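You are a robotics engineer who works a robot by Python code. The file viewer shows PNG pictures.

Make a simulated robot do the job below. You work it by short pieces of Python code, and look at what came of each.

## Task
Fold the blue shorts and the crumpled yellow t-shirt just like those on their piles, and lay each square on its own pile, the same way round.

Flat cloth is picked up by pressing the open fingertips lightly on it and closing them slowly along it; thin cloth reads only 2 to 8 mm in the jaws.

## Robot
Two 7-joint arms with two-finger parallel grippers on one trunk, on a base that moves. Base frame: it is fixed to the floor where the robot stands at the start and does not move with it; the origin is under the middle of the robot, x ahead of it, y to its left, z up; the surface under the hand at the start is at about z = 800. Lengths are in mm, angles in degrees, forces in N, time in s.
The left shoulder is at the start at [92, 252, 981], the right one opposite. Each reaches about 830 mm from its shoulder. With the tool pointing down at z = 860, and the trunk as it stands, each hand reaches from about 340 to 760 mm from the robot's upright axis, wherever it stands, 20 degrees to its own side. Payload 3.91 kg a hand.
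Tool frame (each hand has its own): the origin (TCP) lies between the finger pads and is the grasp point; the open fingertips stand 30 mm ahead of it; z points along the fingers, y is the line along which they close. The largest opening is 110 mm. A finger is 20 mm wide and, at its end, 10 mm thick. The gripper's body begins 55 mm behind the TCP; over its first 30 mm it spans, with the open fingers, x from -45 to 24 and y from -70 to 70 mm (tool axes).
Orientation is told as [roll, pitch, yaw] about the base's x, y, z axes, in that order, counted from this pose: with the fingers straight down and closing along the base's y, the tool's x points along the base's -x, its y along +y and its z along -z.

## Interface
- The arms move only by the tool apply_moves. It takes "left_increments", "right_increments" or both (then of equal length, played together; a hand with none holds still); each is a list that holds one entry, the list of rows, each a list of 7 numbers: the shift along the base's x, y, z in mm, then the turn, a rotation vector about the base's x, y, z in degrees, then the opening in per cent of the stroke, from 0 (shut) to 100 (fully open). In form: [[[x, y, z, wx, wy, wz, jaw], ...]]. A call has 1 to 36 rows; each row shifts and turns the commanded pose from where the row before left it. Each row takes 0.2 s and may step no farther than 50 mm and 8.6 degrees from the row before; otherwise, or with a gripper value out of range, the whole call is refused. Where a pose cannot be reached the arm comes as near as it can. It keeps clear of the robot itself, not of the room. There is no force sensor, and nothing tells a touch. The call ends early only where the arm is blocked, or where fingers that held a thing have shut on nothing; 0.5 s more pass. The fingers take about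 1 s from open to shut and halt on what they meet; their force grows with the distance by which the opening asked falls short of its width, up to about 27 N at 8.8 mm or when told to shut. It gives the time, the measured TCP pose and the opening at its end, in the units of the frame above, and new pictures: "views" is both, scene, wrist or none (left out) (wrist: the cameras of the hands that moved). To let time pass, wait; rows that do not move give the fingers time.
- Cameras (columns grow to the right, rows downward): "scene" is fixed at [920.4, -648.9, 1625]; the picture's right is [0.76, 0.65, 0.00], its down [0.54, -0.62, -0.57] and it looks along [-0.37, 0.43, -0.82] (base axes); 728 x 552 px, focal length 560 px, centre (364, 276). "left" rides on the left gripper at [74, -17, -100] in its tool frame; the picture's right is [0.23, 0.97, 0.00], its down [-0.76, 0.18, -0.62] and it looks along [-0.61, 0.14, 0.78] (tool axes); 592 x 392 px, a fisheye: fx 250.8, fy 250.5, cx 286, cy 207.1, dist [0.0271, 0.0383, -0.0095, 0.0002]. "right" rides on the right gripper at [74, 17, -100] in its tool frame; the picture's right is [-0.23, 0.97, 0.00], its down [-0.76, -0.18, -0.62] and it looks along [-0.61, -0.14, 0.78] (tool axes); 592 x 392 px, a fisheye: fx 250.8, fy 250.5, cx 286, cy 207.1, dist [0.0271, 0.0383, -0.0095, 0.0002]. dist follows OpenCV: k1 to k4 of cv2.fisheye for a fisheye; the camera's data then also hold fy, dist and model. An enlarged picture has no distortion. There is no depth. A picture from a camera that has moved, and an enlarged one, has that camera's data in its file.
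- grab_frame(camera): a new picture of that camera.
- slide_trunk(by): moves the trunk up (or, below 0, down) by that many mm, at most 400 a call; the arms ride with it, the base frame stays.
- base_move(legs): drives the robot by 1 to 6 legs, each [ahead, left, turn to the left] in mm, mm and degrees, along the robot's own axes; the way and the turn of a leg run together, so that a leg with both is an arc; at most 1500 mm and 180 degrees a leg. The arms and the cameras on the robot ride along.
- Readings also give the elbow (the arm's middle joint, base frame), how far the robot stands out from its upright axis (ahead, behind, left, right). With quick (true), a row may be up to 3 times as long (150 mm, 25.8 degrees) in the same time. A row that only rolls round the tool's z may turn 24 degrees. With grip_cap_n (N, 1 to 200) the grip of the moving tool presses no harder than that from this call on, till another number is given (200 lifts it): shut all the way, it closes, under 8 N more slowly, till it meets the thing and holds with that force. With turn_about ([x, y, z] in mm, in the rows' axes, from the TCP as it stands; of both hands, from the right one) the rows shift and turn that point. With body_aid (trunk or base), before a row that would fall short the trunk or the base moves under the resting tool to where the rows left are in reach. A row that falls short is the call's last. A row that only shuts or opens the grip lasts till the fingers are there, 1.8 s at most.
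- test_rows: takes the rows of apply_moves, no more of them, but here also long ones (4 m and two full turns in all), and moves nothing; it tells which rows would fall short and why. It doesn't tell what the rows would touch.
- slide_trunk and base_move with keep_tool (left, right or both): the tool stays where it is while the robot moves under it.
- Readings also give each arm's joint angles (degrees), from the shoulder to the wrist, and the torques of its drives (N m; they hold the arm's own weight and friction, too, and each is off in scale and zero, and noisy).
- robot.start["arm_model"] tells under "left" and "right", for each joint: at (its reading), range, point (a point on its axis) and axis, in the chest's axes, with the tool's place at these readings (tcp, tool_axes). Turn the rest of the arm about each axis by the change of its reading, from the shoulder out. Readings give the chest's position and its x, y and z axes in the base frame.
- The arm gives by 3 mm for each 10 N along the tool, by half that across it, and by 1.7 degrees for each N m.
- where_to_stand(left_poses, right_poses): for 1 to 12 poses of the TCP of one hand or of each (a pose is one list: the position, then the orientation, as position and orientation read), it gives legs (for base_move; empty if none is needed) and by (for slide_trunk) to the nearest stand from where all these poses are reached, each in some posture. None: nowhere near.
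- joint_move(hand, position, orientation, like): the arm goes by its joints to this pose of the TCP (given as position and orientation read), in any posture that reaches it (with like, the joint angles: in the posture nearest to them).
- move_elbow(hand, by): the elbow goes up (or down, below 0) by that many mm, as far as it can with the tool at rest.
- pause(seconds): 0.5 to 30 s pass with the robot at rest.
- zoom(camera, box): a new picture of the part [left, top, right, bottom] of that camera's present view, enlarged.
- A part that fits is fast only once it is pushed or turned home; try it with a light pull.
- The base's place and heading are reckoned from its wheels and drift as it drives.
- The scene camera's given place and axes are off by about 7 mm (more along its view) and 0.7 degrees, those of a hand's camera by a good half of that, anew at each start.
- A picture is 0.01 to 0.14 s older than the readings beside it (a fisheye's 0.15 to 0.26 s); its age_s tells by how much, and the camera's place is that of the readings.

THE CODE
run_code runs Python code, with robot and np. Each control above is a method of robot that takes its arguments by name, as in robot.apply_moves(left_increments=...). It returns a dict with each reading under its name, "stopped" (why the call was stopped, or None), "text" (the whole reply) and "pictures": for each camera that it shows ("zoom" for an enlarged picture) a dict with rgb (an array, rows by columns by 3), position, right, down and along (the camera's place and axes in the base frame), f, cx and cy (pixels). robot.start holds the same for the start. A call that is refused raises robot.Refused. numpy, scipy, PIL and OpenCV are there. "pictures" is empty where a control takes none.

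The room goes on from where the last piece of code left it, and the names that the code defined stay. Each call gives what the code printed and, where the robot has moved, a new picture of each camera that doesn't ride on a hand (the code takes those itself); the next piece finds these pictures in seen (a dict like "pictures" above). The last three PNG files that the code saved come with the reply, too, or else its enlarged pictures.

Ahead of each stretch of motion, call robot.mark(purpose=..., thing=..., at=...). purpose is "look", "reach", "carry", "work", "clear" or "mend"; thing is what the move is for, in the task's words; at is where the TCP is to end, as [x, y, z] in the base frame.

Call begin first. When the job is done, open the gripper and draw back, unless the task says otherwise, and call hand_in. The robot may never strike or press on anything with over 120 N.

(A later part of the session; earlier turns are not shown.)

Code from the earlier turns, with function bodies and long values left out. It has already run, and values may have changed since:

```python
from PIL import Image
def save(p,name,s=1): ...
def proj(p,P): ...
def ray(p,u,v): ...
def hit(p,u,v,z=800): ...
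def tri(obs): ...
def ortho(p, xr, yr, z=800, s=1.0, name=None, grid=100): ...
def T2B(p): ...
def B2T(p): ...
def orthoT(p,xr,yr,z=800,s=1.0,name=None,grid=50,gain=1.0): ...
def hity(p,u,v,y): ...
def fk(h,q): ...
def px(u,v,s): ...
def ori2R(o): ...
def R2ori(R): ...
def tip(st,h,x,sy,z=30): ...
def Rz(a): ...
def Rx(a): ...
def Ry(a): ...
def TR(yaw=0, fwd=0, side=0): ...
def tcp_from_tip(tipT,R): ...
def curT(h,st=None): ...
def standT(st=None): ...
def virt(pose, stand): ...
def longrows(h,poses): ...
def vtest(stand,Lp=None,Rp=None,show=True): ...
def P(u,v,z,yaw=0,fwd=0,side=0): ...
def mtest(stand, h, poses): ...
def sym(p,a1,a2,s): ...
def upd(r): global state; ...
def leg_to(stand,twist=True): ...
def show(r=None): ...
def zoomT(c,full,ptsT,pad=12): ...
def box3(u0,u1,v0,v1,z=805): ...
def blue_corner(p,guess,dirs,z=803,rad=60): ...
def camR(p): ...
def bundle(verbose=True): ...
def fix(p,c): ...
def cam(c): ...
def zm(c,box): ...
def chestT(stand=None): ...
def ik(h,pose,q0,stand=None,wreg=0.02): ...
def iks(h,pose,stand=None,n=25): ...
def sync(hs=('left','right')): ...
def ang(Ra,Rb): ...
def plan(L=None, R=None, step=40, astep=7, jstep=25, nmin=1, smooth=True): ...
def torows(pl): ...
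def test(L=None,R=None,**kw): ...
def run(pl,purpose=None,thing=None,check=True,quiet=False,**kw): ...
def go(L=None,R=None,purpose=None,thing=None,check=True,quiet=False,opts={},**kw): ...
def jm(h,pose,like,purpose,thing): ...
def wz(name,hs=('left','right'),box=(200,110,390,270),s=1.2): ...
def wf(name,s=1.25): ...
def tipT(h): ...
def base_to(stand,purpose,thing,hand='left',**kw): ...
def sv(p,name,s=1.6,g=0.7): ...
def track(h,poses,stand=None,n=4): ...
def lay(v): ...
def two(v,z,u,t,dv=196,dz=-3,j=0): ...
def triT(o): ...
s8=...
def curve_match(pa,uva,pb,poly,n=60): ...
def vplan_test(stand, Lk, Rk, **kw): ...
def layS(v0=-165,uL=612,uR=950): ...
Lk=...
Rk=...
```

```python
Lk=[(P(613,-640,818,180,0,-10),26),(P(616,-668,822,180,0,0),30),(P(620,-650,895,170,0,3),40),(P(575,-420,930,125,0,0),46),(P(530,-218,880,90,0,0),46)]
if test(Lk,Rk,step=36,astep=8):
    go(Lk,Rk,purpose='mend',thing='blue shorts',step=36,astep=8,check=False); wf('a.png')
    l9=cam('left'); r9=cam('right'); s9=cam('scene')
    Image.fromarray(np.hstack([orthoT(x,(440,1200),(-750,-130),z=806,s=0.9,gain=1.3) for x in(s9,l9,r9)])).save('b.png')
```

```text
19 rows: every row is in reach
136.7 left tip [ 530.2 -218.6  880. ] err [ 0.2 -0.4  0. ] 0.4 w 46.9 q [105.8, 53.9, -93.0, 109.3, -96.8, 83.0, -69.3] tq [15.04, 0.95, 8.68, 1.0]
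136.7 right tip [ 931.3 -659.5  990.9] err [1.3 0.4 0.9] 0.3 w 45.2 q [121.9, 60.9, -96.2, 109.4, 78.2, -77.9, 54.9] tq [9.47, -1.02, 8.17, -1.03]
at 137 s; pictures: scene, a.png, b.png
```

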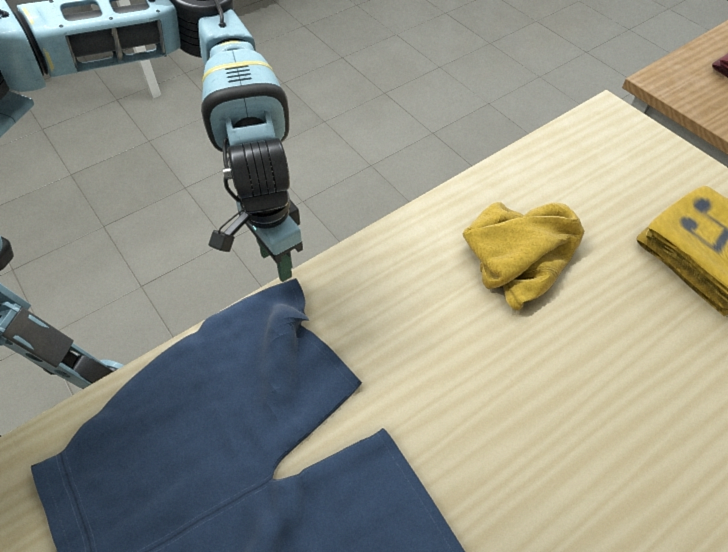

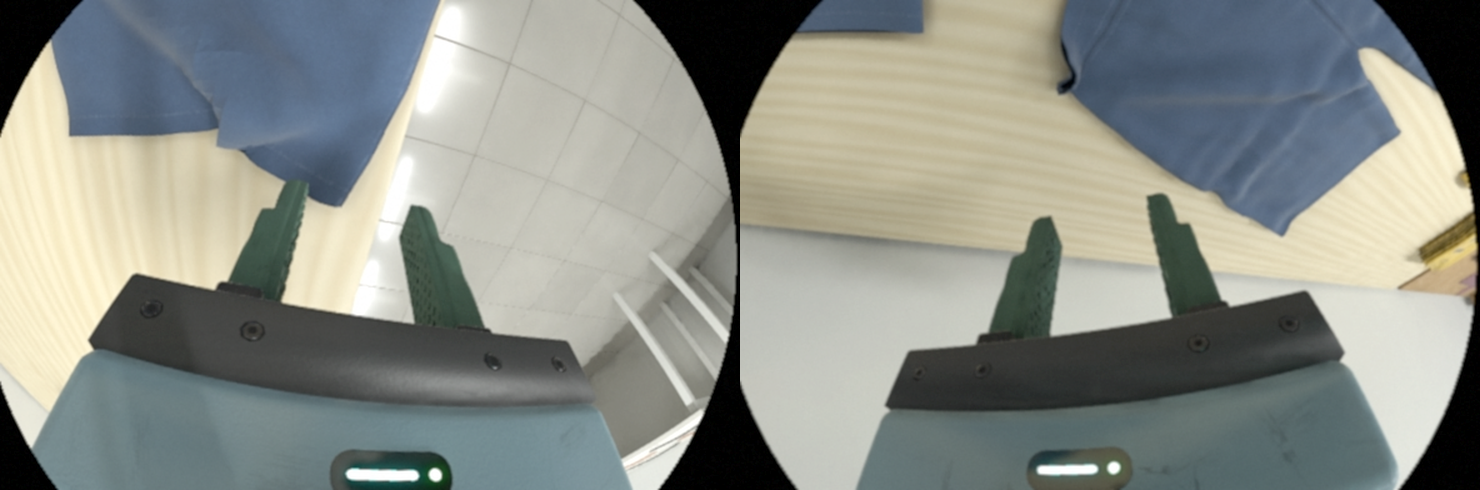

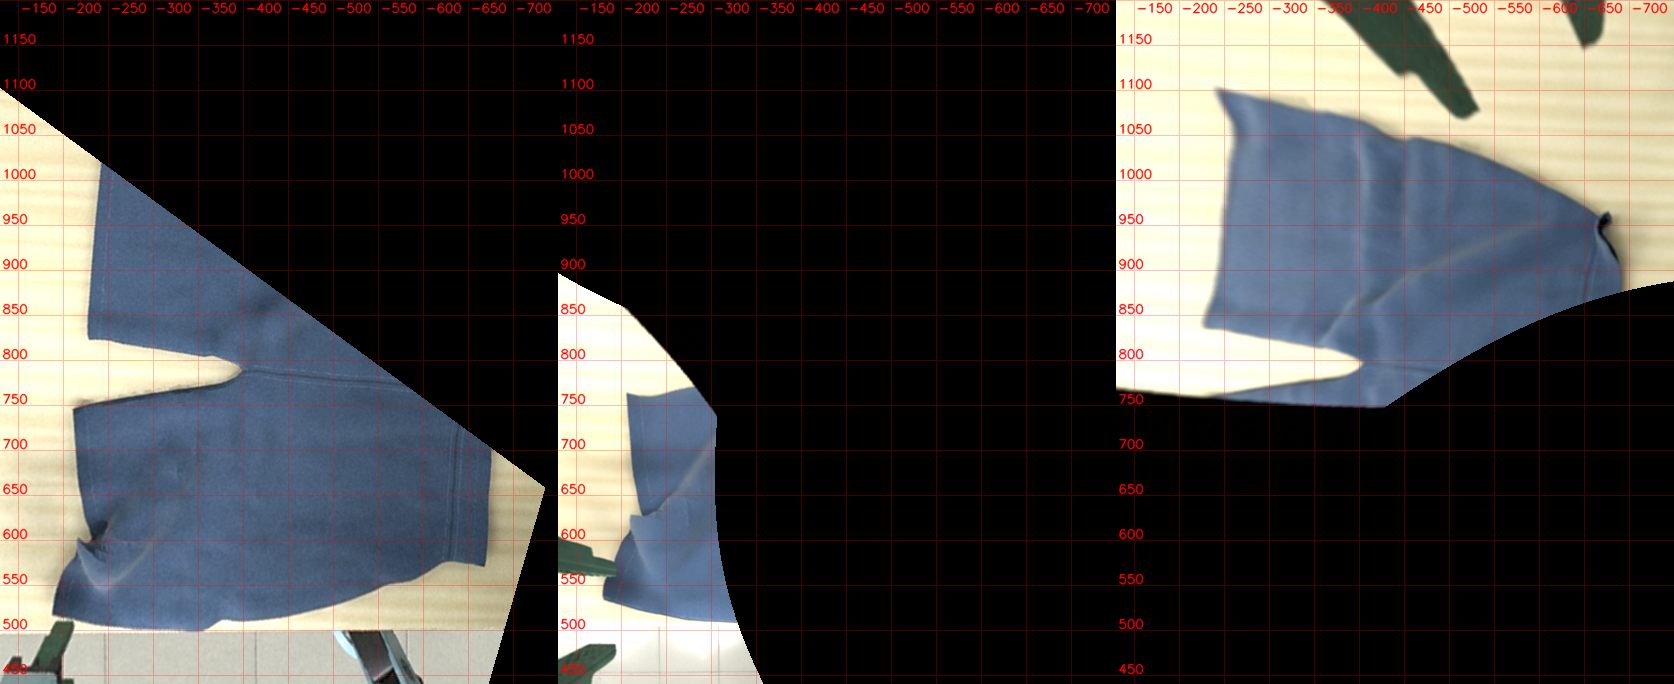

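```python
go(L=[(P(562,-203,830,90),4),(P(562,-203,804.5,90),4)],purpose='mend',thing='blue shorts',step=16)
go(L=[(P(516,-219,804.5,90),4)],step=10)
orthoT(cam('scene'),(440,900),(-700,-130),z=806,s=1.5,gain=1.3,name='b.png'); wf('a.png')
```

```text
138.4 left tip [ 562.4 -204.   806.6] err [ 0.4 -1.   2.1] 0.3 w 3.1 q [98.8, 46.9, -94.9, 96.6, -101.7, 75.9, -73.7] tq [13.86, 2.25, 7.46, 1.43]
139.9 left tip [ 517.6 -219.4  806.3] err [ 1.5 -0.4  1.8] 0.3 w 3.1 q [99.5, 53.8, -97.5, 107.8, -104.0, 74.7, -68.9] tq [11.8, 2.31, 6.74, 0.87]
at 140 s; pictures: scene, b.png, a.png
```

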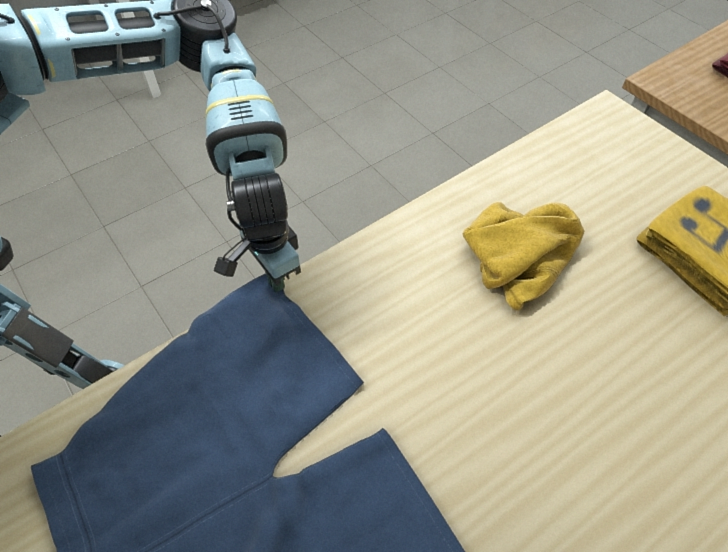

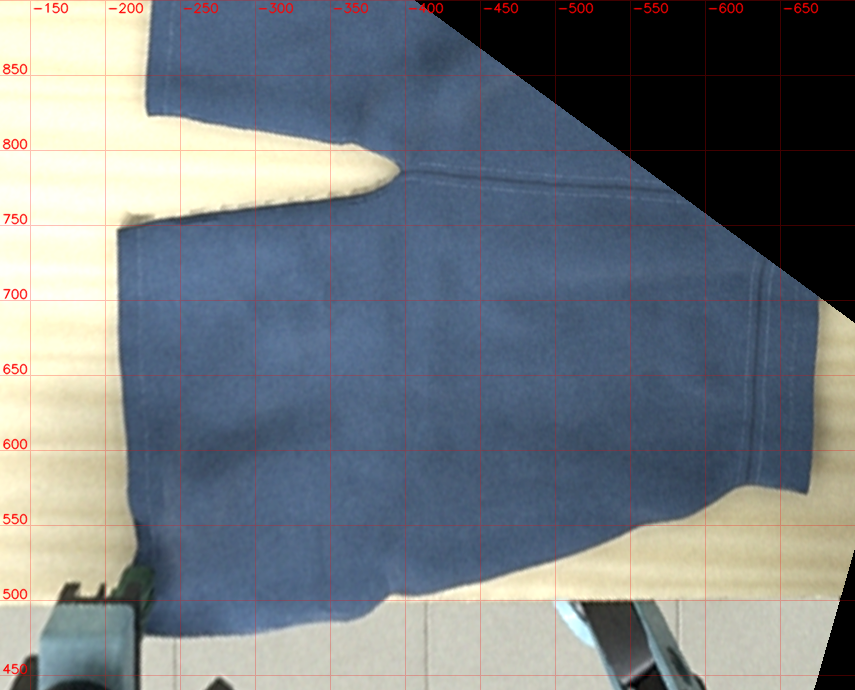

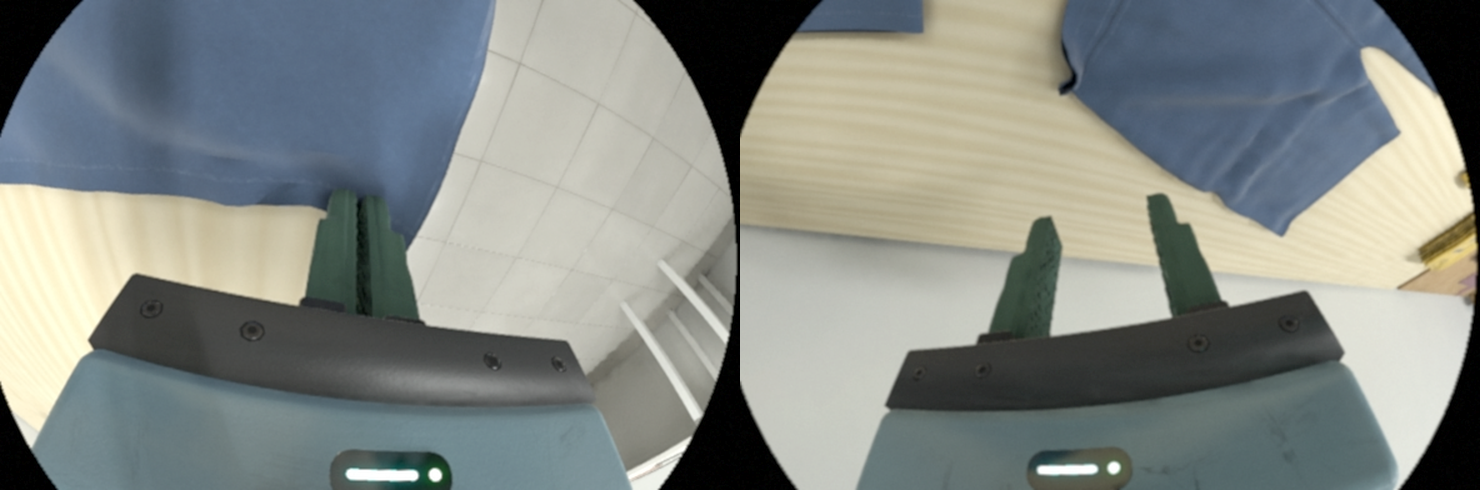

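```python
def hitv(p,u,v,vv):
    D=B2T(ray(p,u,v)); o=B2T(p['position']); return (o+D*(vv-o[1])/D[1]).round()-[132,-470,0]
print('bumper',hitv(s8,136,168,-470+160),'panel low',hitv(s8,112,168,-470+125),'thigh top',hitv(s8,120,205,-470+112),hitv(s8,135,235,-470+112),'knee',hitv(s8,185,305,-470+112))
for s in((370,-450,-12),(350,-450,-15),(360,-430,-12)):
    print(s,end=' '); vtest(s,[P(900,-270,950,90),P(1080,-272,880,90),P(1080,-272,805,90),P(1000,-268,980,90,0,-10),P(800,-260,1070,90,0,-20)],[P(900,-660,950,90),P(940,-662,880,90),P(940,-662,805,90),P(900,-662,910,90,0,-10),P(790,-662,960,90,0,-25)])
s=(120,-350,-20); vtest(s,[P(800,-260,1070,90,0,-20),P(600,-255,980,90,0,-28),P(515,-250,820,90,0,-30)],[P(790,-662,960,90,0,-25),P(670,-662,910,90,0,-28),P(612,-662,825,90,0,-30)])
```

```text
bumper [  6. 160. 841.] panel low [-51. 125. 816.] thigh top [-136.  112.  637.] [-151.  112.  512.] knee [204. 112. 639.]
(370, -450, -12) every row is in reach
(350, -450, -15) every row is in reach
(360, -430, -12) every row is in reach
left hand would fall short: row 3 (row 3: joint 4 at its end (1 is at the shoulder); short by 160.0 mm and 1.0 degrees; the last pose is in reach with the trunk moved by 50.0 mm; with body_aid the robot looks for a place from which the rows are in reach)
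at 140 s; pictures: scene
```

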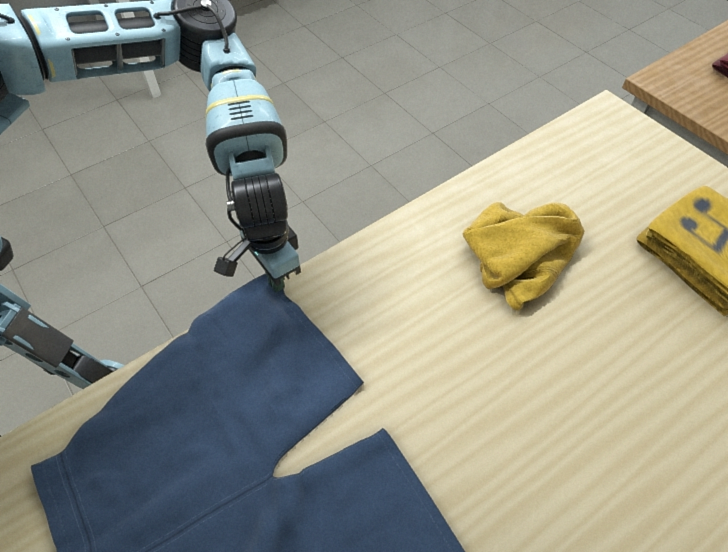

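```python
S=(350,-450,-15)
Lk=[(P(522,-215,850,95),20),(virt(P(1040,-275,930,90),S),46)]
Rk=[(P(915,-630,985,40,18),46),(virt(P(930,-680,950,90),S),46)]
if test(Lk,Rk,step=40,astep=8.3):
    go(Lk,Rk,purpose='reach',thing='blue shorts',step=40,astep=8.3,check=False)
    base_to(S,'reach','blue shorts'); wf('a.png')
    l10=cam('left'); r10=cam('right'); s10=cam('scene')
    Image.fromarray(np.hstack([orthoT(x,(600,1200),(-750,-130),z=806,s=0.9,gain=1.3) for x in(s10,l10,r10)])).save('b.png')
```

```text
15 rows: every row is in reach
143.4 left tip [606.6 -65.5 930.4] err [-0.8 -0.5  0.4] 0.3 w 45.2 q [110.0, 40.8, -87.7, 64.9, -92.0, 89.1, -50.9] tq [19.19, 1.3, 8.06, 0.17]
143.4 right tip [ 847.  -409.8  951.1] err [ 0.4 -0.1  1.1] 0.1 w 45.2 q [115.9, 9.6, -95.5, 57.3, 95.1, -87.1, -57.4] tq [14.26, 0.42, 6.73, -0.92]
t 146.3 stopped None stand [ 353.8 -451.6  -15.9] chest [280.3, -532.8, 1178.8]
left tip [1043.6 -285.4  930.9] ori [ 0.2  0.2 89. ] w 45.2 q [110.0, 40.8, -87.7, 64.9, -92.0, 89.1, -50.9]
right tip [ 927.  -688.8  951.4] ori [-0.  -0.2 88.8] w 45.2 q [115.9, 9.6, -95.5, 57.3, 95.1, -87.1, -57.3]
at 146 s; pictures: scene, a.png, b.png
```

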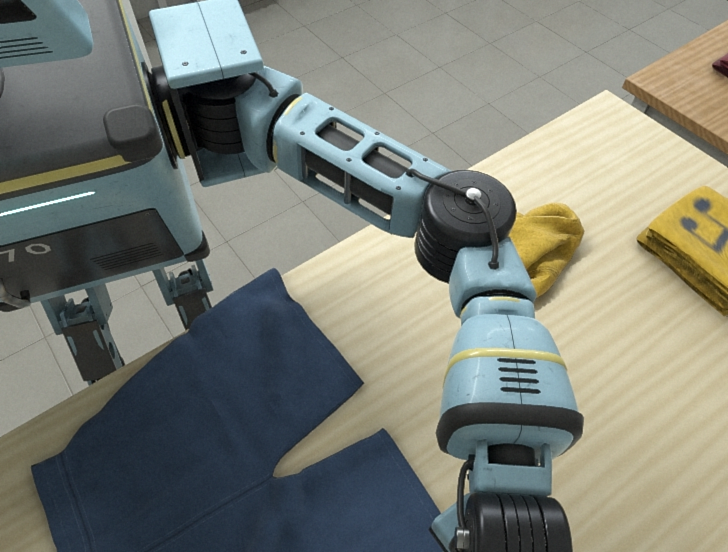

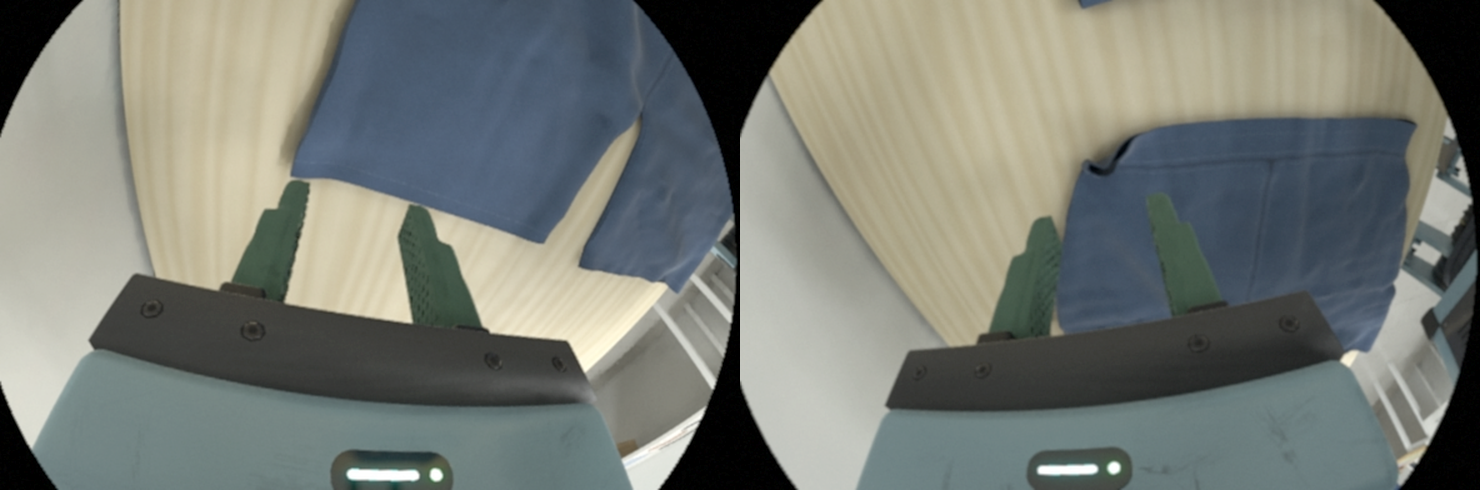

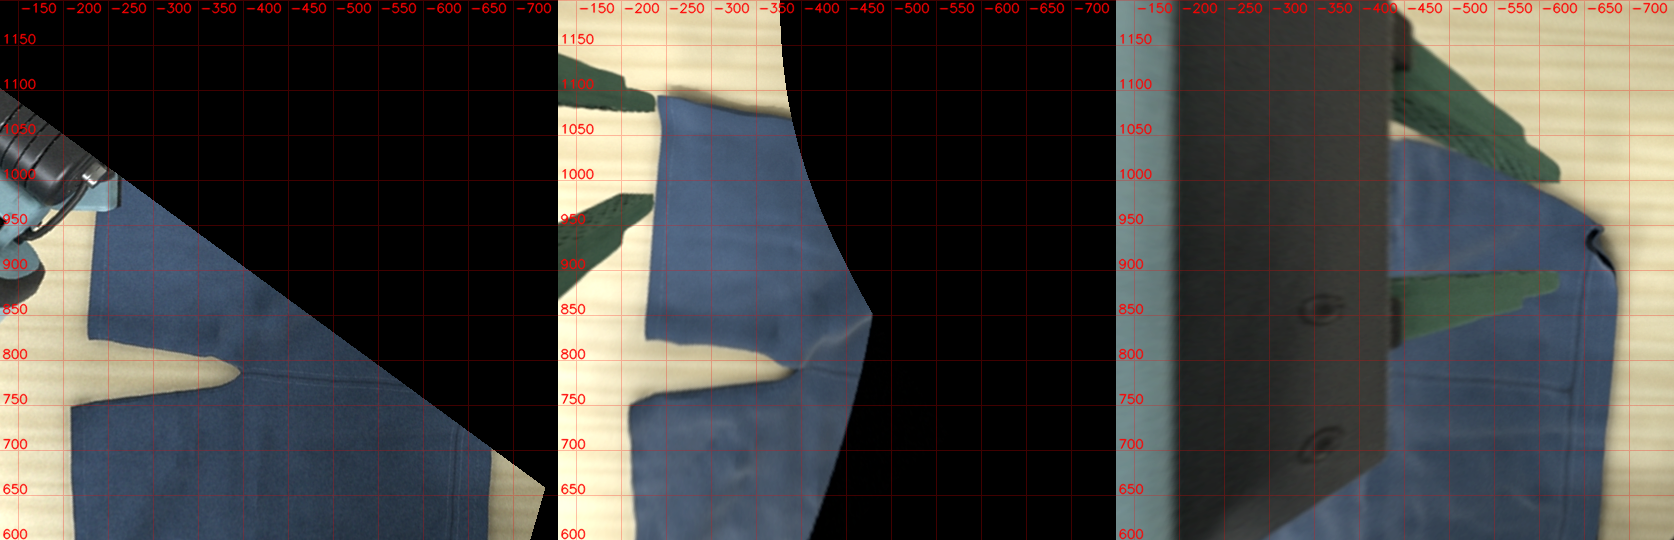

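```python
za=zm('right',[255,85,345,165]); sv(za,'a.png',1.6,0.55)
orthoT([r10,za],(860,1020),(-720,-560),z=808,s=5,gain=1.6,grid=20,name='b.png')
orthoT([l10,zm('left',[210,70,330,170])],(1000,1140),(-340,-200),z=808,s=4,gain=1.3,grid=20,name='c.png')
```

```text
at 146 s; pictures: a.png, b.png, c.png
```

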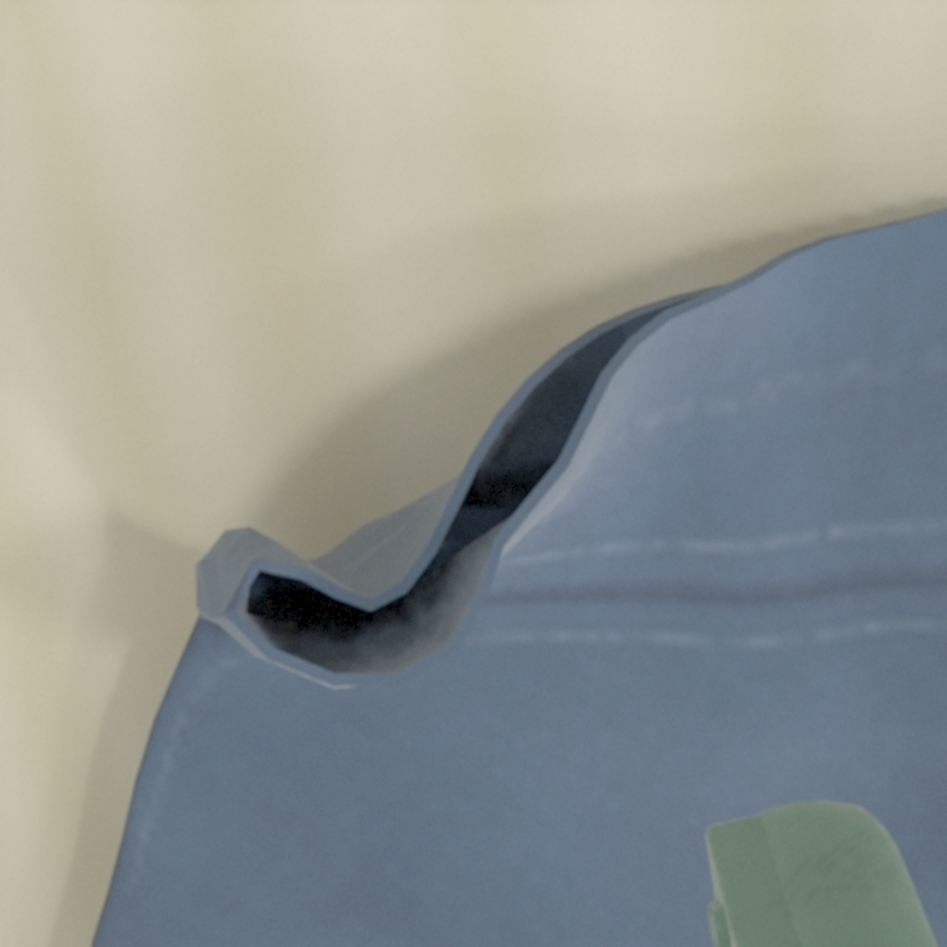

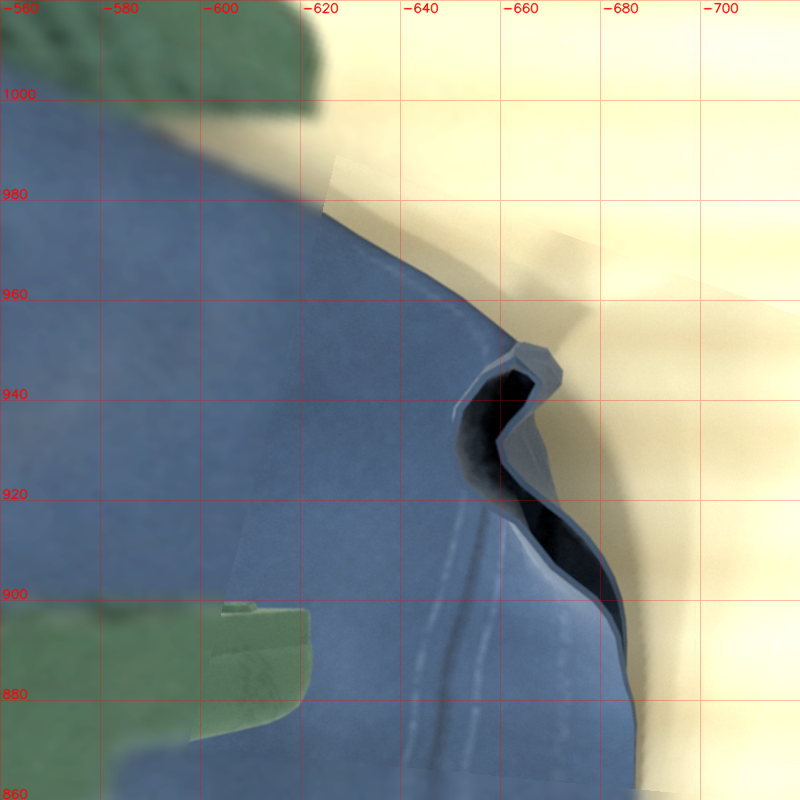

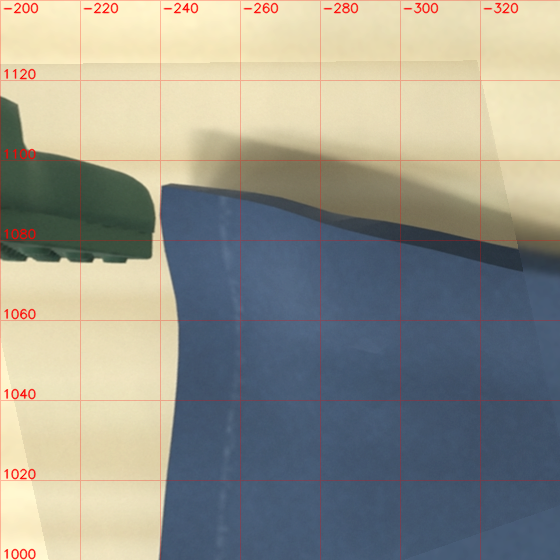

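```python
Lk=[(P(1068,-270,870,90),56),(P(1071,-268,830,90,0,3),56),(P(1071,-268,815,90,0,4),56),(P(1071,-268,804.5,90,0,4),56)]
Rk=[(P(955,-630,870,90),50),(P(955,-630,828,90),50),(P(955,-668,818,90),50),(P(955,-668,802,90,0,3),50)]
if test(Lk,Rk,step=20):
    go(Lk,Rk,purpose='reach',thing='blue shorts',step=20,check=False); wz('a.png',box=(170,80,420,290))
```

```text
12 rows: right hand would fall short: row 12 (row 12: the arm is stretched; short by 6.0 mm and 1.0 degrees; the last pose is in reach with the trunk moved by -50.0 mm; with body_aid the robot looks for a place from which the rows are in reach)
at 146 s; pictures: scene
```

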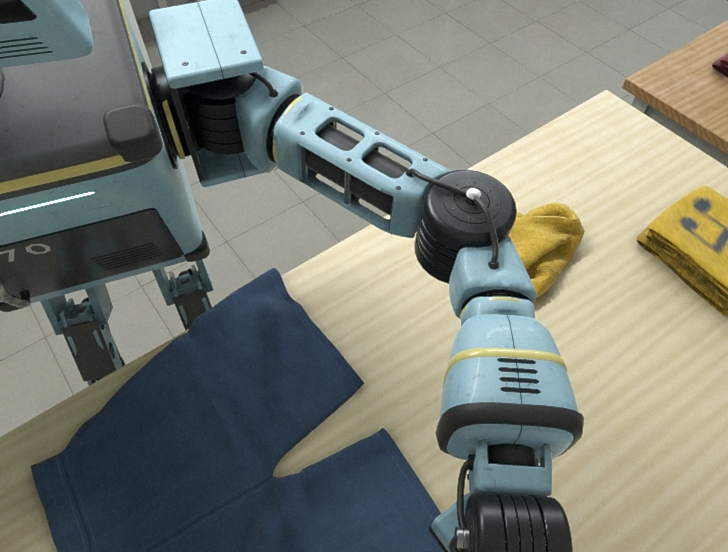

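```python
Rk=[(P(950,-630,870,90),50),(P(950,-630,828,90),50),(P(950,-668,818,90),50),(P(950,-668,802,90,0,-1),50)]
if test(Lk,Rk,step=20):
    go(Lk,Rk,purpose='reach',thing='blue shorts',step=20,check=False); wz('a.png',box=(170,80,420,290))
```

```text
12 rows: every row is in reach
149.4 left tip [1071.7 -267.4  807.4] err [0.6 0.6 2.9] 0.3 w 55.4 q [99.1, 27.8, -88.1, 34.0, -91.7, 80.6, -67.7] tq [17.16, 1.37, 4.63, 0.61]
149.4 right tip [ 950.4 -667.8  801.9] err [ 0.5  0.2 -0.1] 0.1 w 51.0 q [101.4, -3.1, -99.4, 33.7, 90.3, -74.6, -68.2] tq [13.81, -1.6, 4.46, -0.83]
at 149 s; pictures: scene, a.png
```

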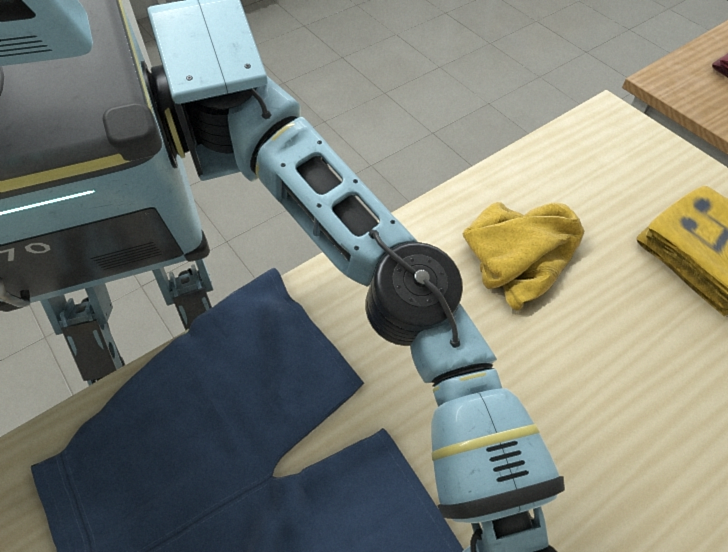

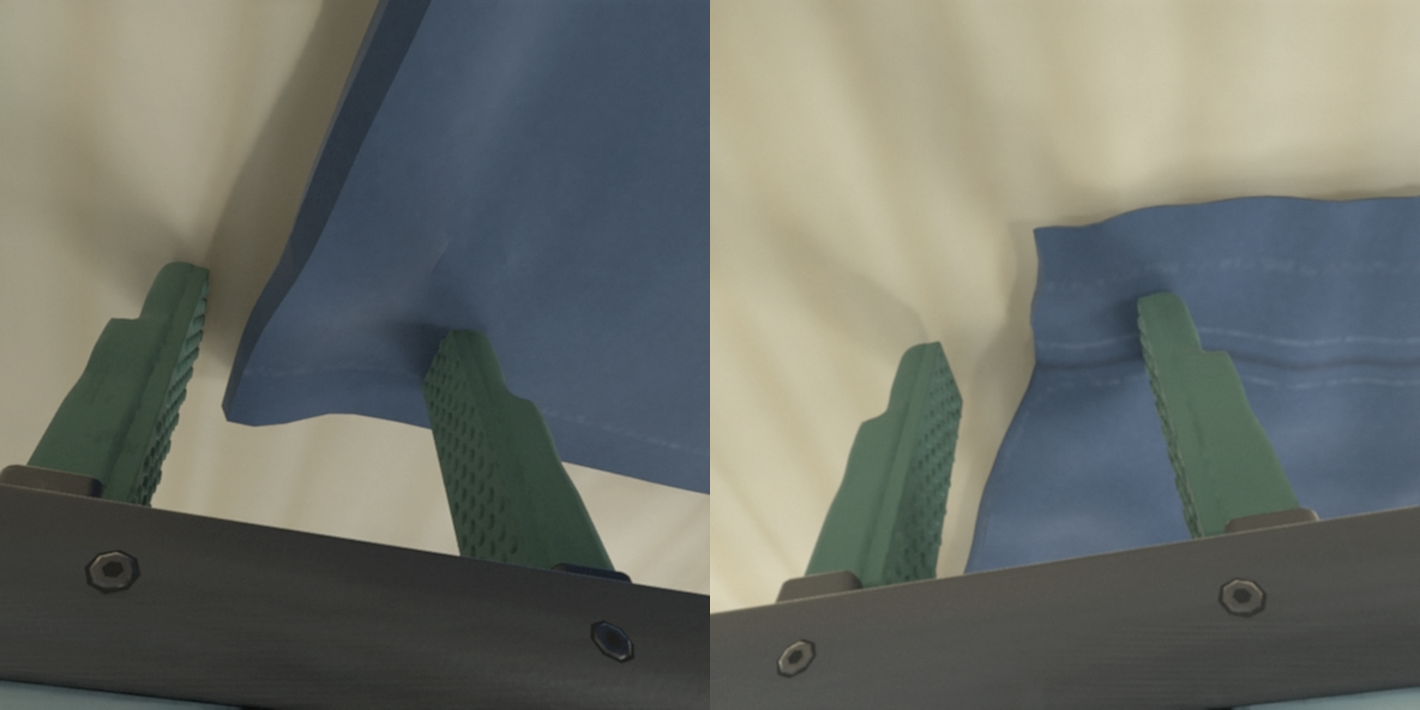

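```python
Lk=[(P(1071,-268,804.5,90,0,4),56),(P(1071,-268,804.5,90,0,4),56),(P(1051,-268,805,90,0,4),16),(P(1046,-268,806,90,0,2),0)]
Rk=[(P(940,-668,807,90,0,0),50),(P(938,-668,799.5,90,0,2),50),(P(921,-668,799.5,90,0,2),16),(P(916,-668,800.5,90,0,1),0)]
go(Lk,Rk,purpose='work',thing='blue shorts',step=5,jstep=7,smooth=False); wz('a.png',box=(170,80,420,290))
```

```text
152.2 left tip [1047.6 -268.6  807.2] err [ 1.6 -0.6  1.2] 0.2 w 8.2 q [98.5, 36.8, -88.9, 53.6, -93.8, 78.5, -56.8] tq [16.31, 2.47, 6.02, 0.47]
152.2 right tip [ 917.3 -667.6  801.4] err [1.5 0.3 0.9] 0.3 w 8.2 q [102.1, 4.5, -99.6, 50.1, 88.8, -75.9, -59.6] tq [13.34, -0.37, 5.15, -0.51]
at 152 s; pictures: scene, a.png
```

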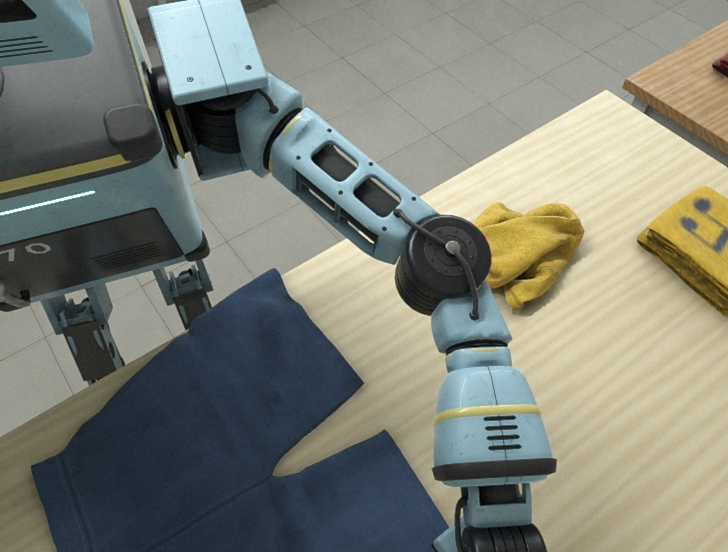

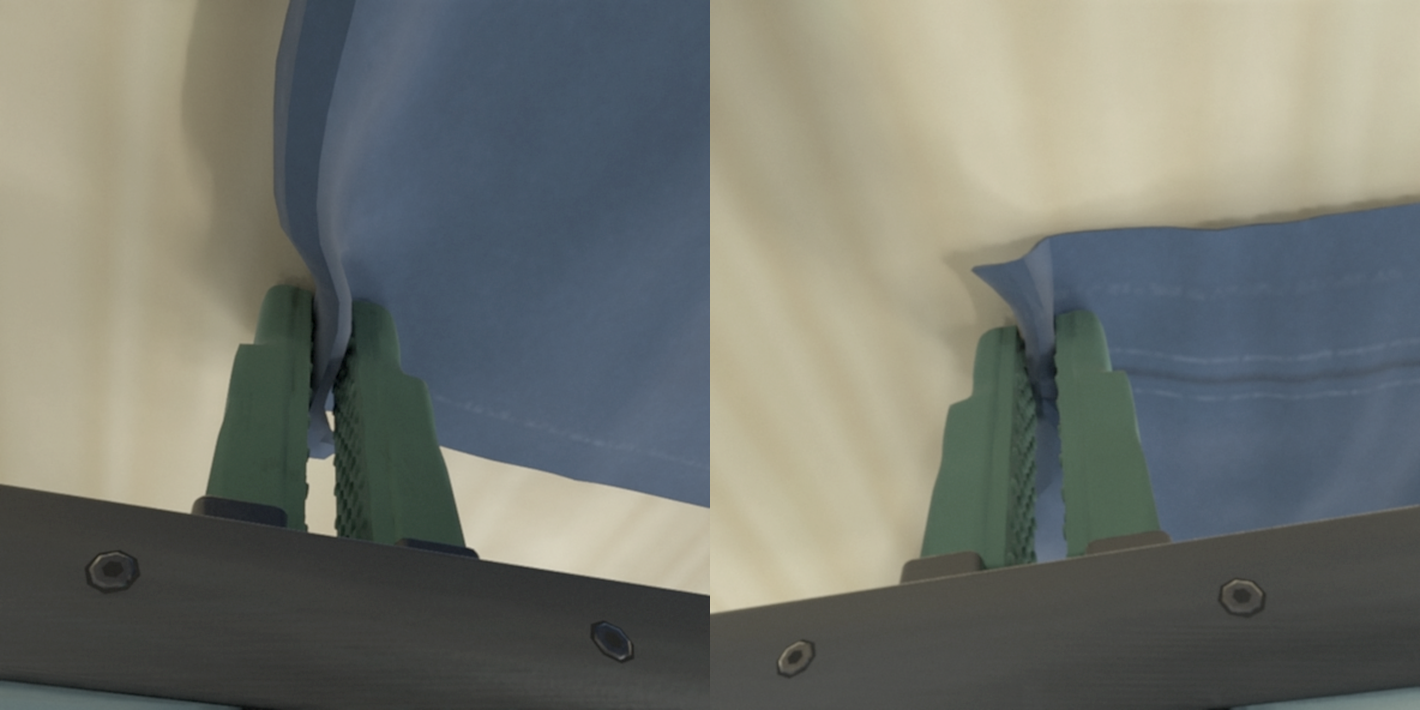

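```python
def arc(c,r,v0,v1,a0,a1,n,tilt,z0=806):
    out=[]
    for a in np.linspace(a0,a1,n):
        out.append((P(c+r*np.cos(np.radians(a)),v0+(v1-v0)*a/180,z0+r*np.sin(np.radians(a)),90,0,-tilt*min(1,a/100)),0))
    return out
Lk=arc(789,252,-266,-243,20,97,5,26); Rk=arc(766,147,-668,-645,20,97,5,30)
S2=(75,-380,-18)
ok=test(Lk,Rk,step=36)
vtest(S2,[Lk[-1][0],P(600,-247,970,90,0,-26),P(494,-243,822,90,0,-26)],[Rk[-1][0],P(650,-650,900,90,0,-30),P(594,-645,825,90,0,-32)])
```

```text
14 rows: left hand would fall short: row 13, 14 (row 13: joint 4 at its end (1 is at the shoulder); short by 27.0 mm and 2.0 degrees; the last pose is in reach with the trunk moved by -150.0 mm; with body_aid the robot looks for a place from which the rows are in reach)
every row is in reach
at 152 s; pictures: scene
```

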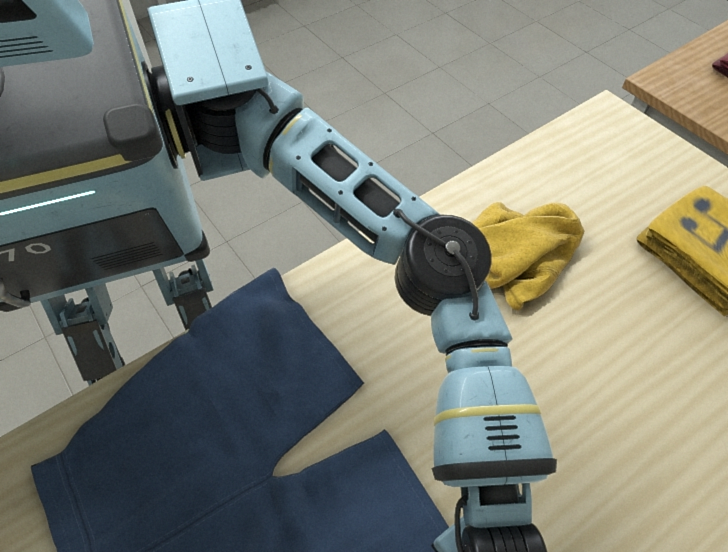

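```python
Lk=arc(789,252,-266,-243,20,92,5,12); Rk=arc(766,147,-668,-645,20,95,5,30)
if test(Lk,Rk,step=36):
    go(Lk,Rk,purpose='work',thing='blue shorts',step=36,check=False)
    base_to(S2,'work','blue shorts',keep_tool='both'); wf('a.png')
```

```text
13 rows: every row is in reach
155.3 left tip [ 781.2 -253.7 1056.3] err [ 1.1  0.5 -1.5] 0.2 w 3.1 q [122.5, 72.6, -77.1, 138.6, -82.6, 100.9, -7.9] tq [9.0, -1.81, 7.33, -2.34]
155.3 right tip [ 753.6 -655.7  951.8] err [ 0.3  0.1 -0.7] 0.2 w 4.8 q [118.9, 35.8, -101.4, 132.0, 59.2, -76.9, -4.5] tq [9.91, -0.36, 7.43, -0.63]
t 162.2 stopped None stand [  75.2 -382.2  -17.5] chest [25.2, -405.8, 1178.6]
left tip [ 782.5 -254.2 1056.7] ori [-11.3   0.3  90.1] w 3.1 q [120.7, 42.2, -84.1, 72.9, -96.2, 94.3, -42.0]
right tip [ 756.8 -655.3  951.8] ori [-28.4   0.1  90.3] w 4.8 q [113.4, 8.9, -95.9, 52.4, 80.1, -60.1, -60.8]
at 163 s; pictures: scene, a.png
```

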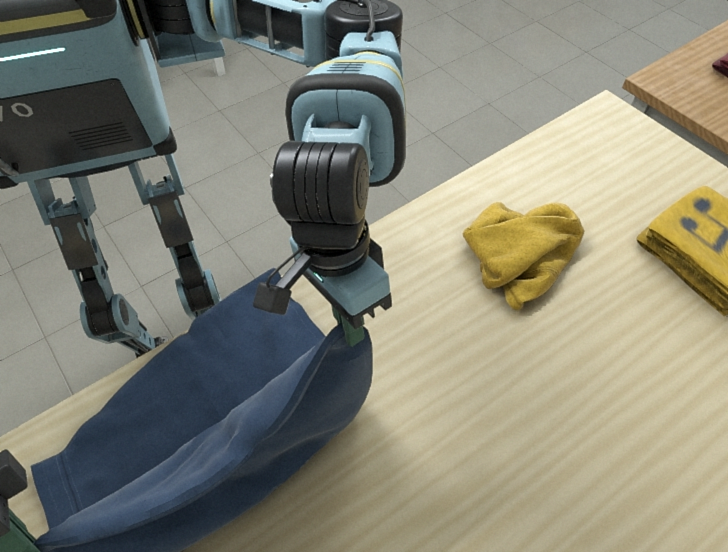

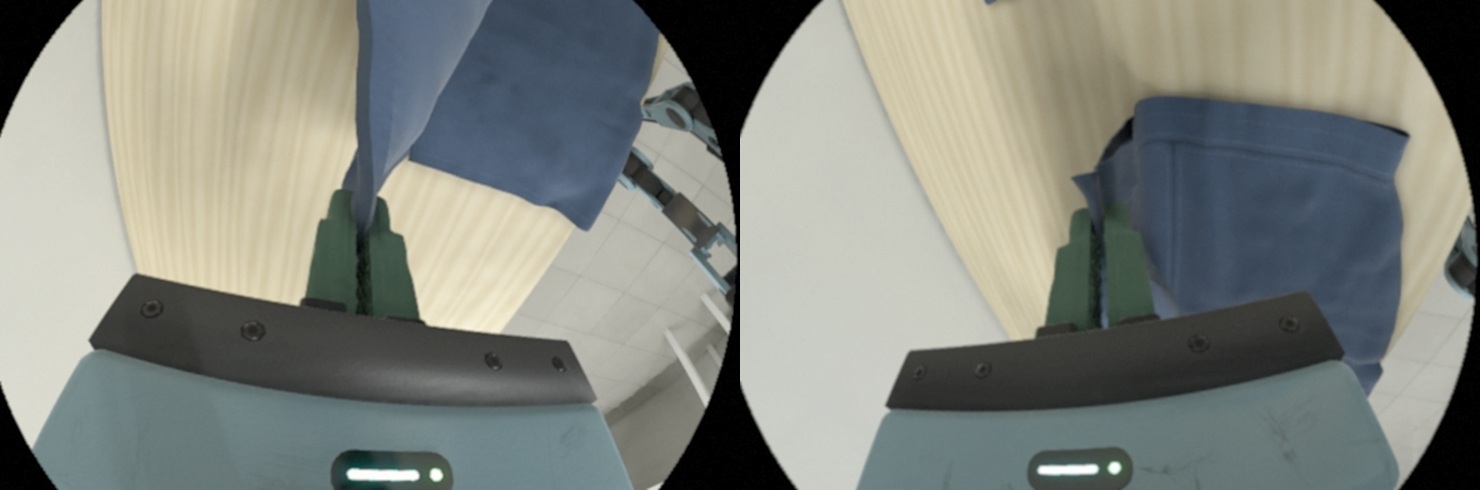

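```python
l11=cam('left'); r11=cam('right')
hc=B2T(hit(l11,*px(587,230,1.25),803)); hi=B2T(hit(l11,*px(410,160,1.25),808)); wc=B2T(hit(r11,*px(670,133,1.25),808)); ws=B2T(hit(r11,*px(654,178,1.25),806)); cs=B2T(hit(r11,*px(432,140,1.25),808))
print(hc,hi,wc,ws,cs)
Lk=arc(787,262,-266,-243,110,160,4,26)+[(P(505,-243,835,90,0,-26),0)]; Rk=arc(766,152,-668,-645,112,158,4,30)+[(P(606,-646,830,90,0,-32),0)]
if test(Lk,Rk,step=34):
    go(Lk,Rk,purpose='work',thing='blue shorts',step=34,check=False); wf('a.png')
    orthoT(cam('scene'),(440,900),(-720,-130),z=808,s=1.6,gain=1.4,name='b.png')
```

```text
[ 482.34726454 -207.80225138  803.        ] [ 754.30477718 -210.2818857   808.        ] [ 576.32296956 -663.6893324   808.        ] [ 579.83841006 -626.13747722  806.        ] [ 765.28104225 -645.48775982  808.        ]
13 rows: every row is in reach
166.5 left tip [ 504.  -242.4  835.1] err [-0.9  0.5  0.1] 0.3 w 3.1 q [92.2, 61.1, -102.3, 143.4, -146.0, 87.7, 16.7] tq [10.16, 3.1, 6.55, 3.25]
166.5 right tip [ 605.7 -645.5  830.4] err [-0.3  0.4  0.4] 0.2 w 4.8 q [105.0, 29.8, -106.0, 98.5, 48.3, -55.3, -22.2] tq [12.16, -0.31, 8.17, 0.75]
at 167 s; pictures: scene, a.png, b.png
```

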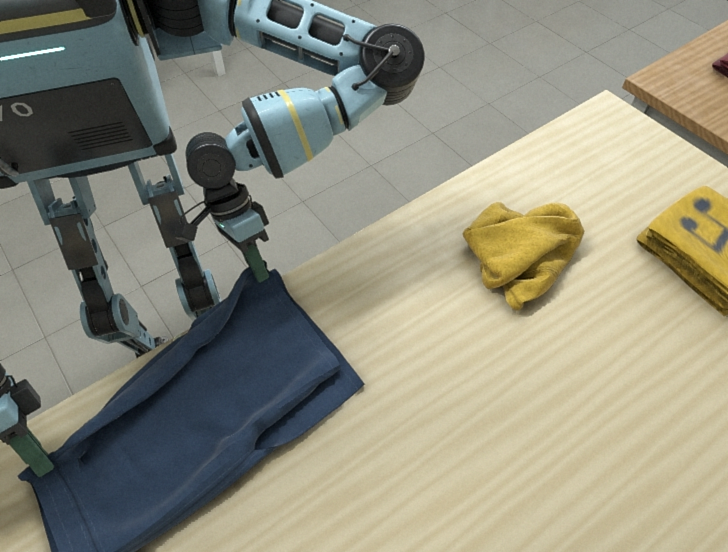

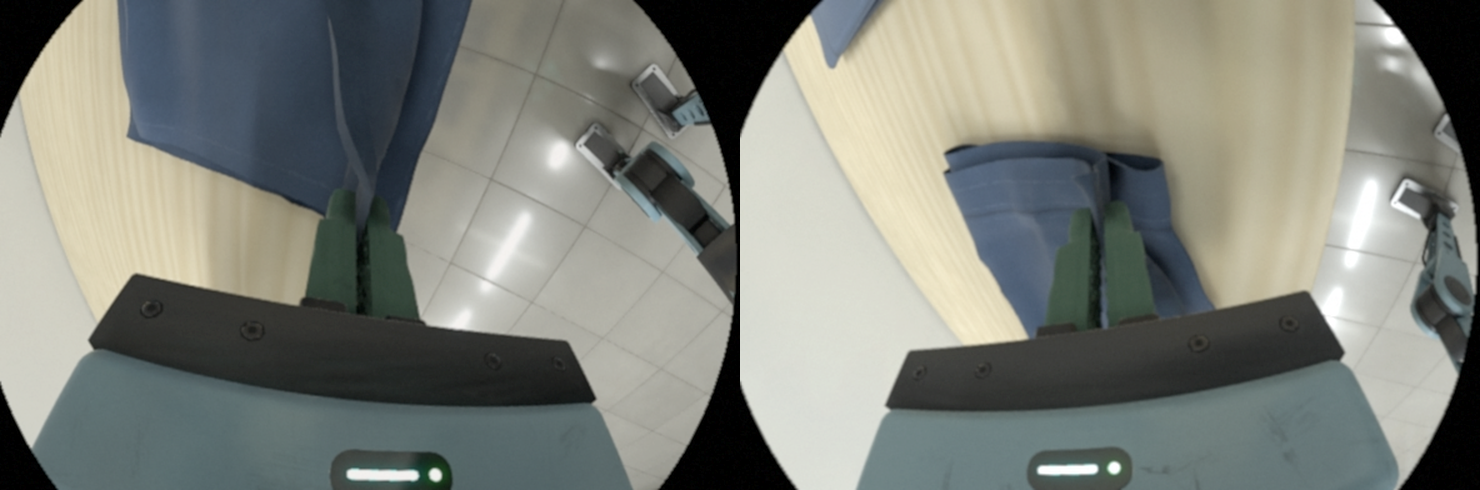

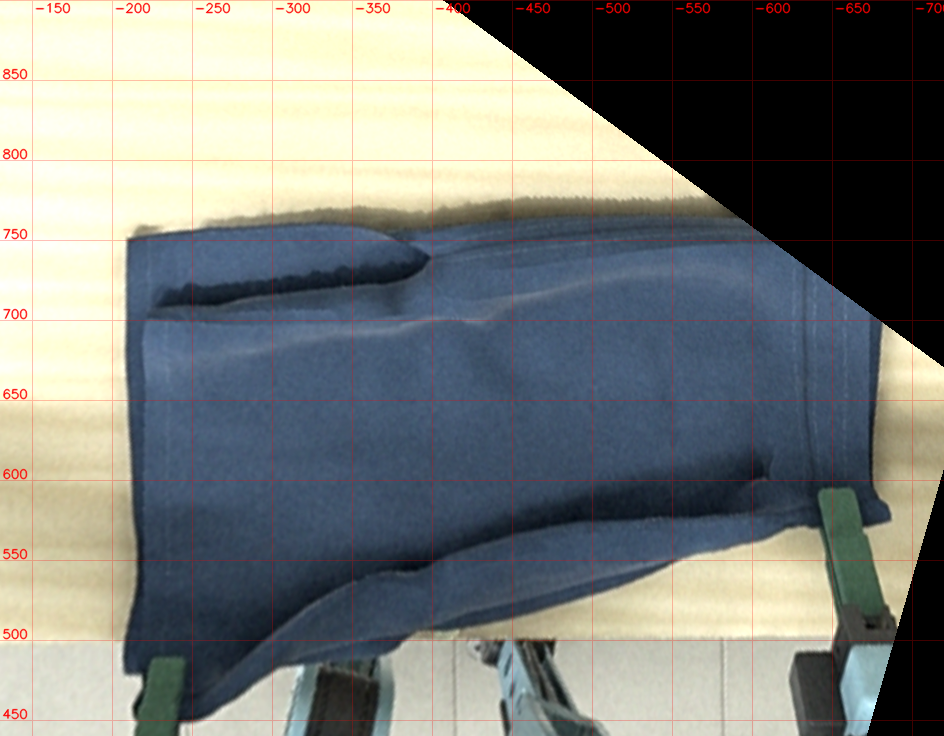

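```python
Lk=[(P(590,-243,940,90,0,-22),0),(P(690,-243,1030,90,0,-18),0),(P(610,-241,950,90,0,-22),0),(P(555,-239,875,90,0,-25),0),(P(527,-238,826,90,0,-27),0)]
Rk=[(P(645,-647,885,90,0,-30),0),(P(700,-650,930,90,0,-30),0),(P(655,-647,890,90,0,-30),0),(P(626,-645,855,90,0,-31),0),(P(612,-644,826,90,0,-32),0)]
if test(Lk,Rk,step=34):
    go(Lk,Rk,purpose='mend',thing='blue shorts',step=34,check=False); wf('a.png')
    orthoT(cam('scene'),(440,900),(-720,-130),z=812,s=1.6,gain=1.4,name='b.png')
```

```text
17 rows: every row is in reach
170.8 left tip [ 525.6 -237.3  825.5] err [-1.4  0.6 -0.4] 0.2 w 3.1 q [92.3, 62.2, -102.7, 139.9, -147.4, 84.1, 14.1] tq [10.43, 3.85, 6.82, 2.97]
170.8 right tip [ 612.3 -643.7  826.5] err [0.4 0.3 0.6] 0.3 w 4.8 q [105.2, 28.5, -106.3, 96.4, 49.3, -54.7, -22.9] tq [12.26, -0.4, 8.08, 0.66]
at 171 s; pictures: scene, a.png, b.png
```

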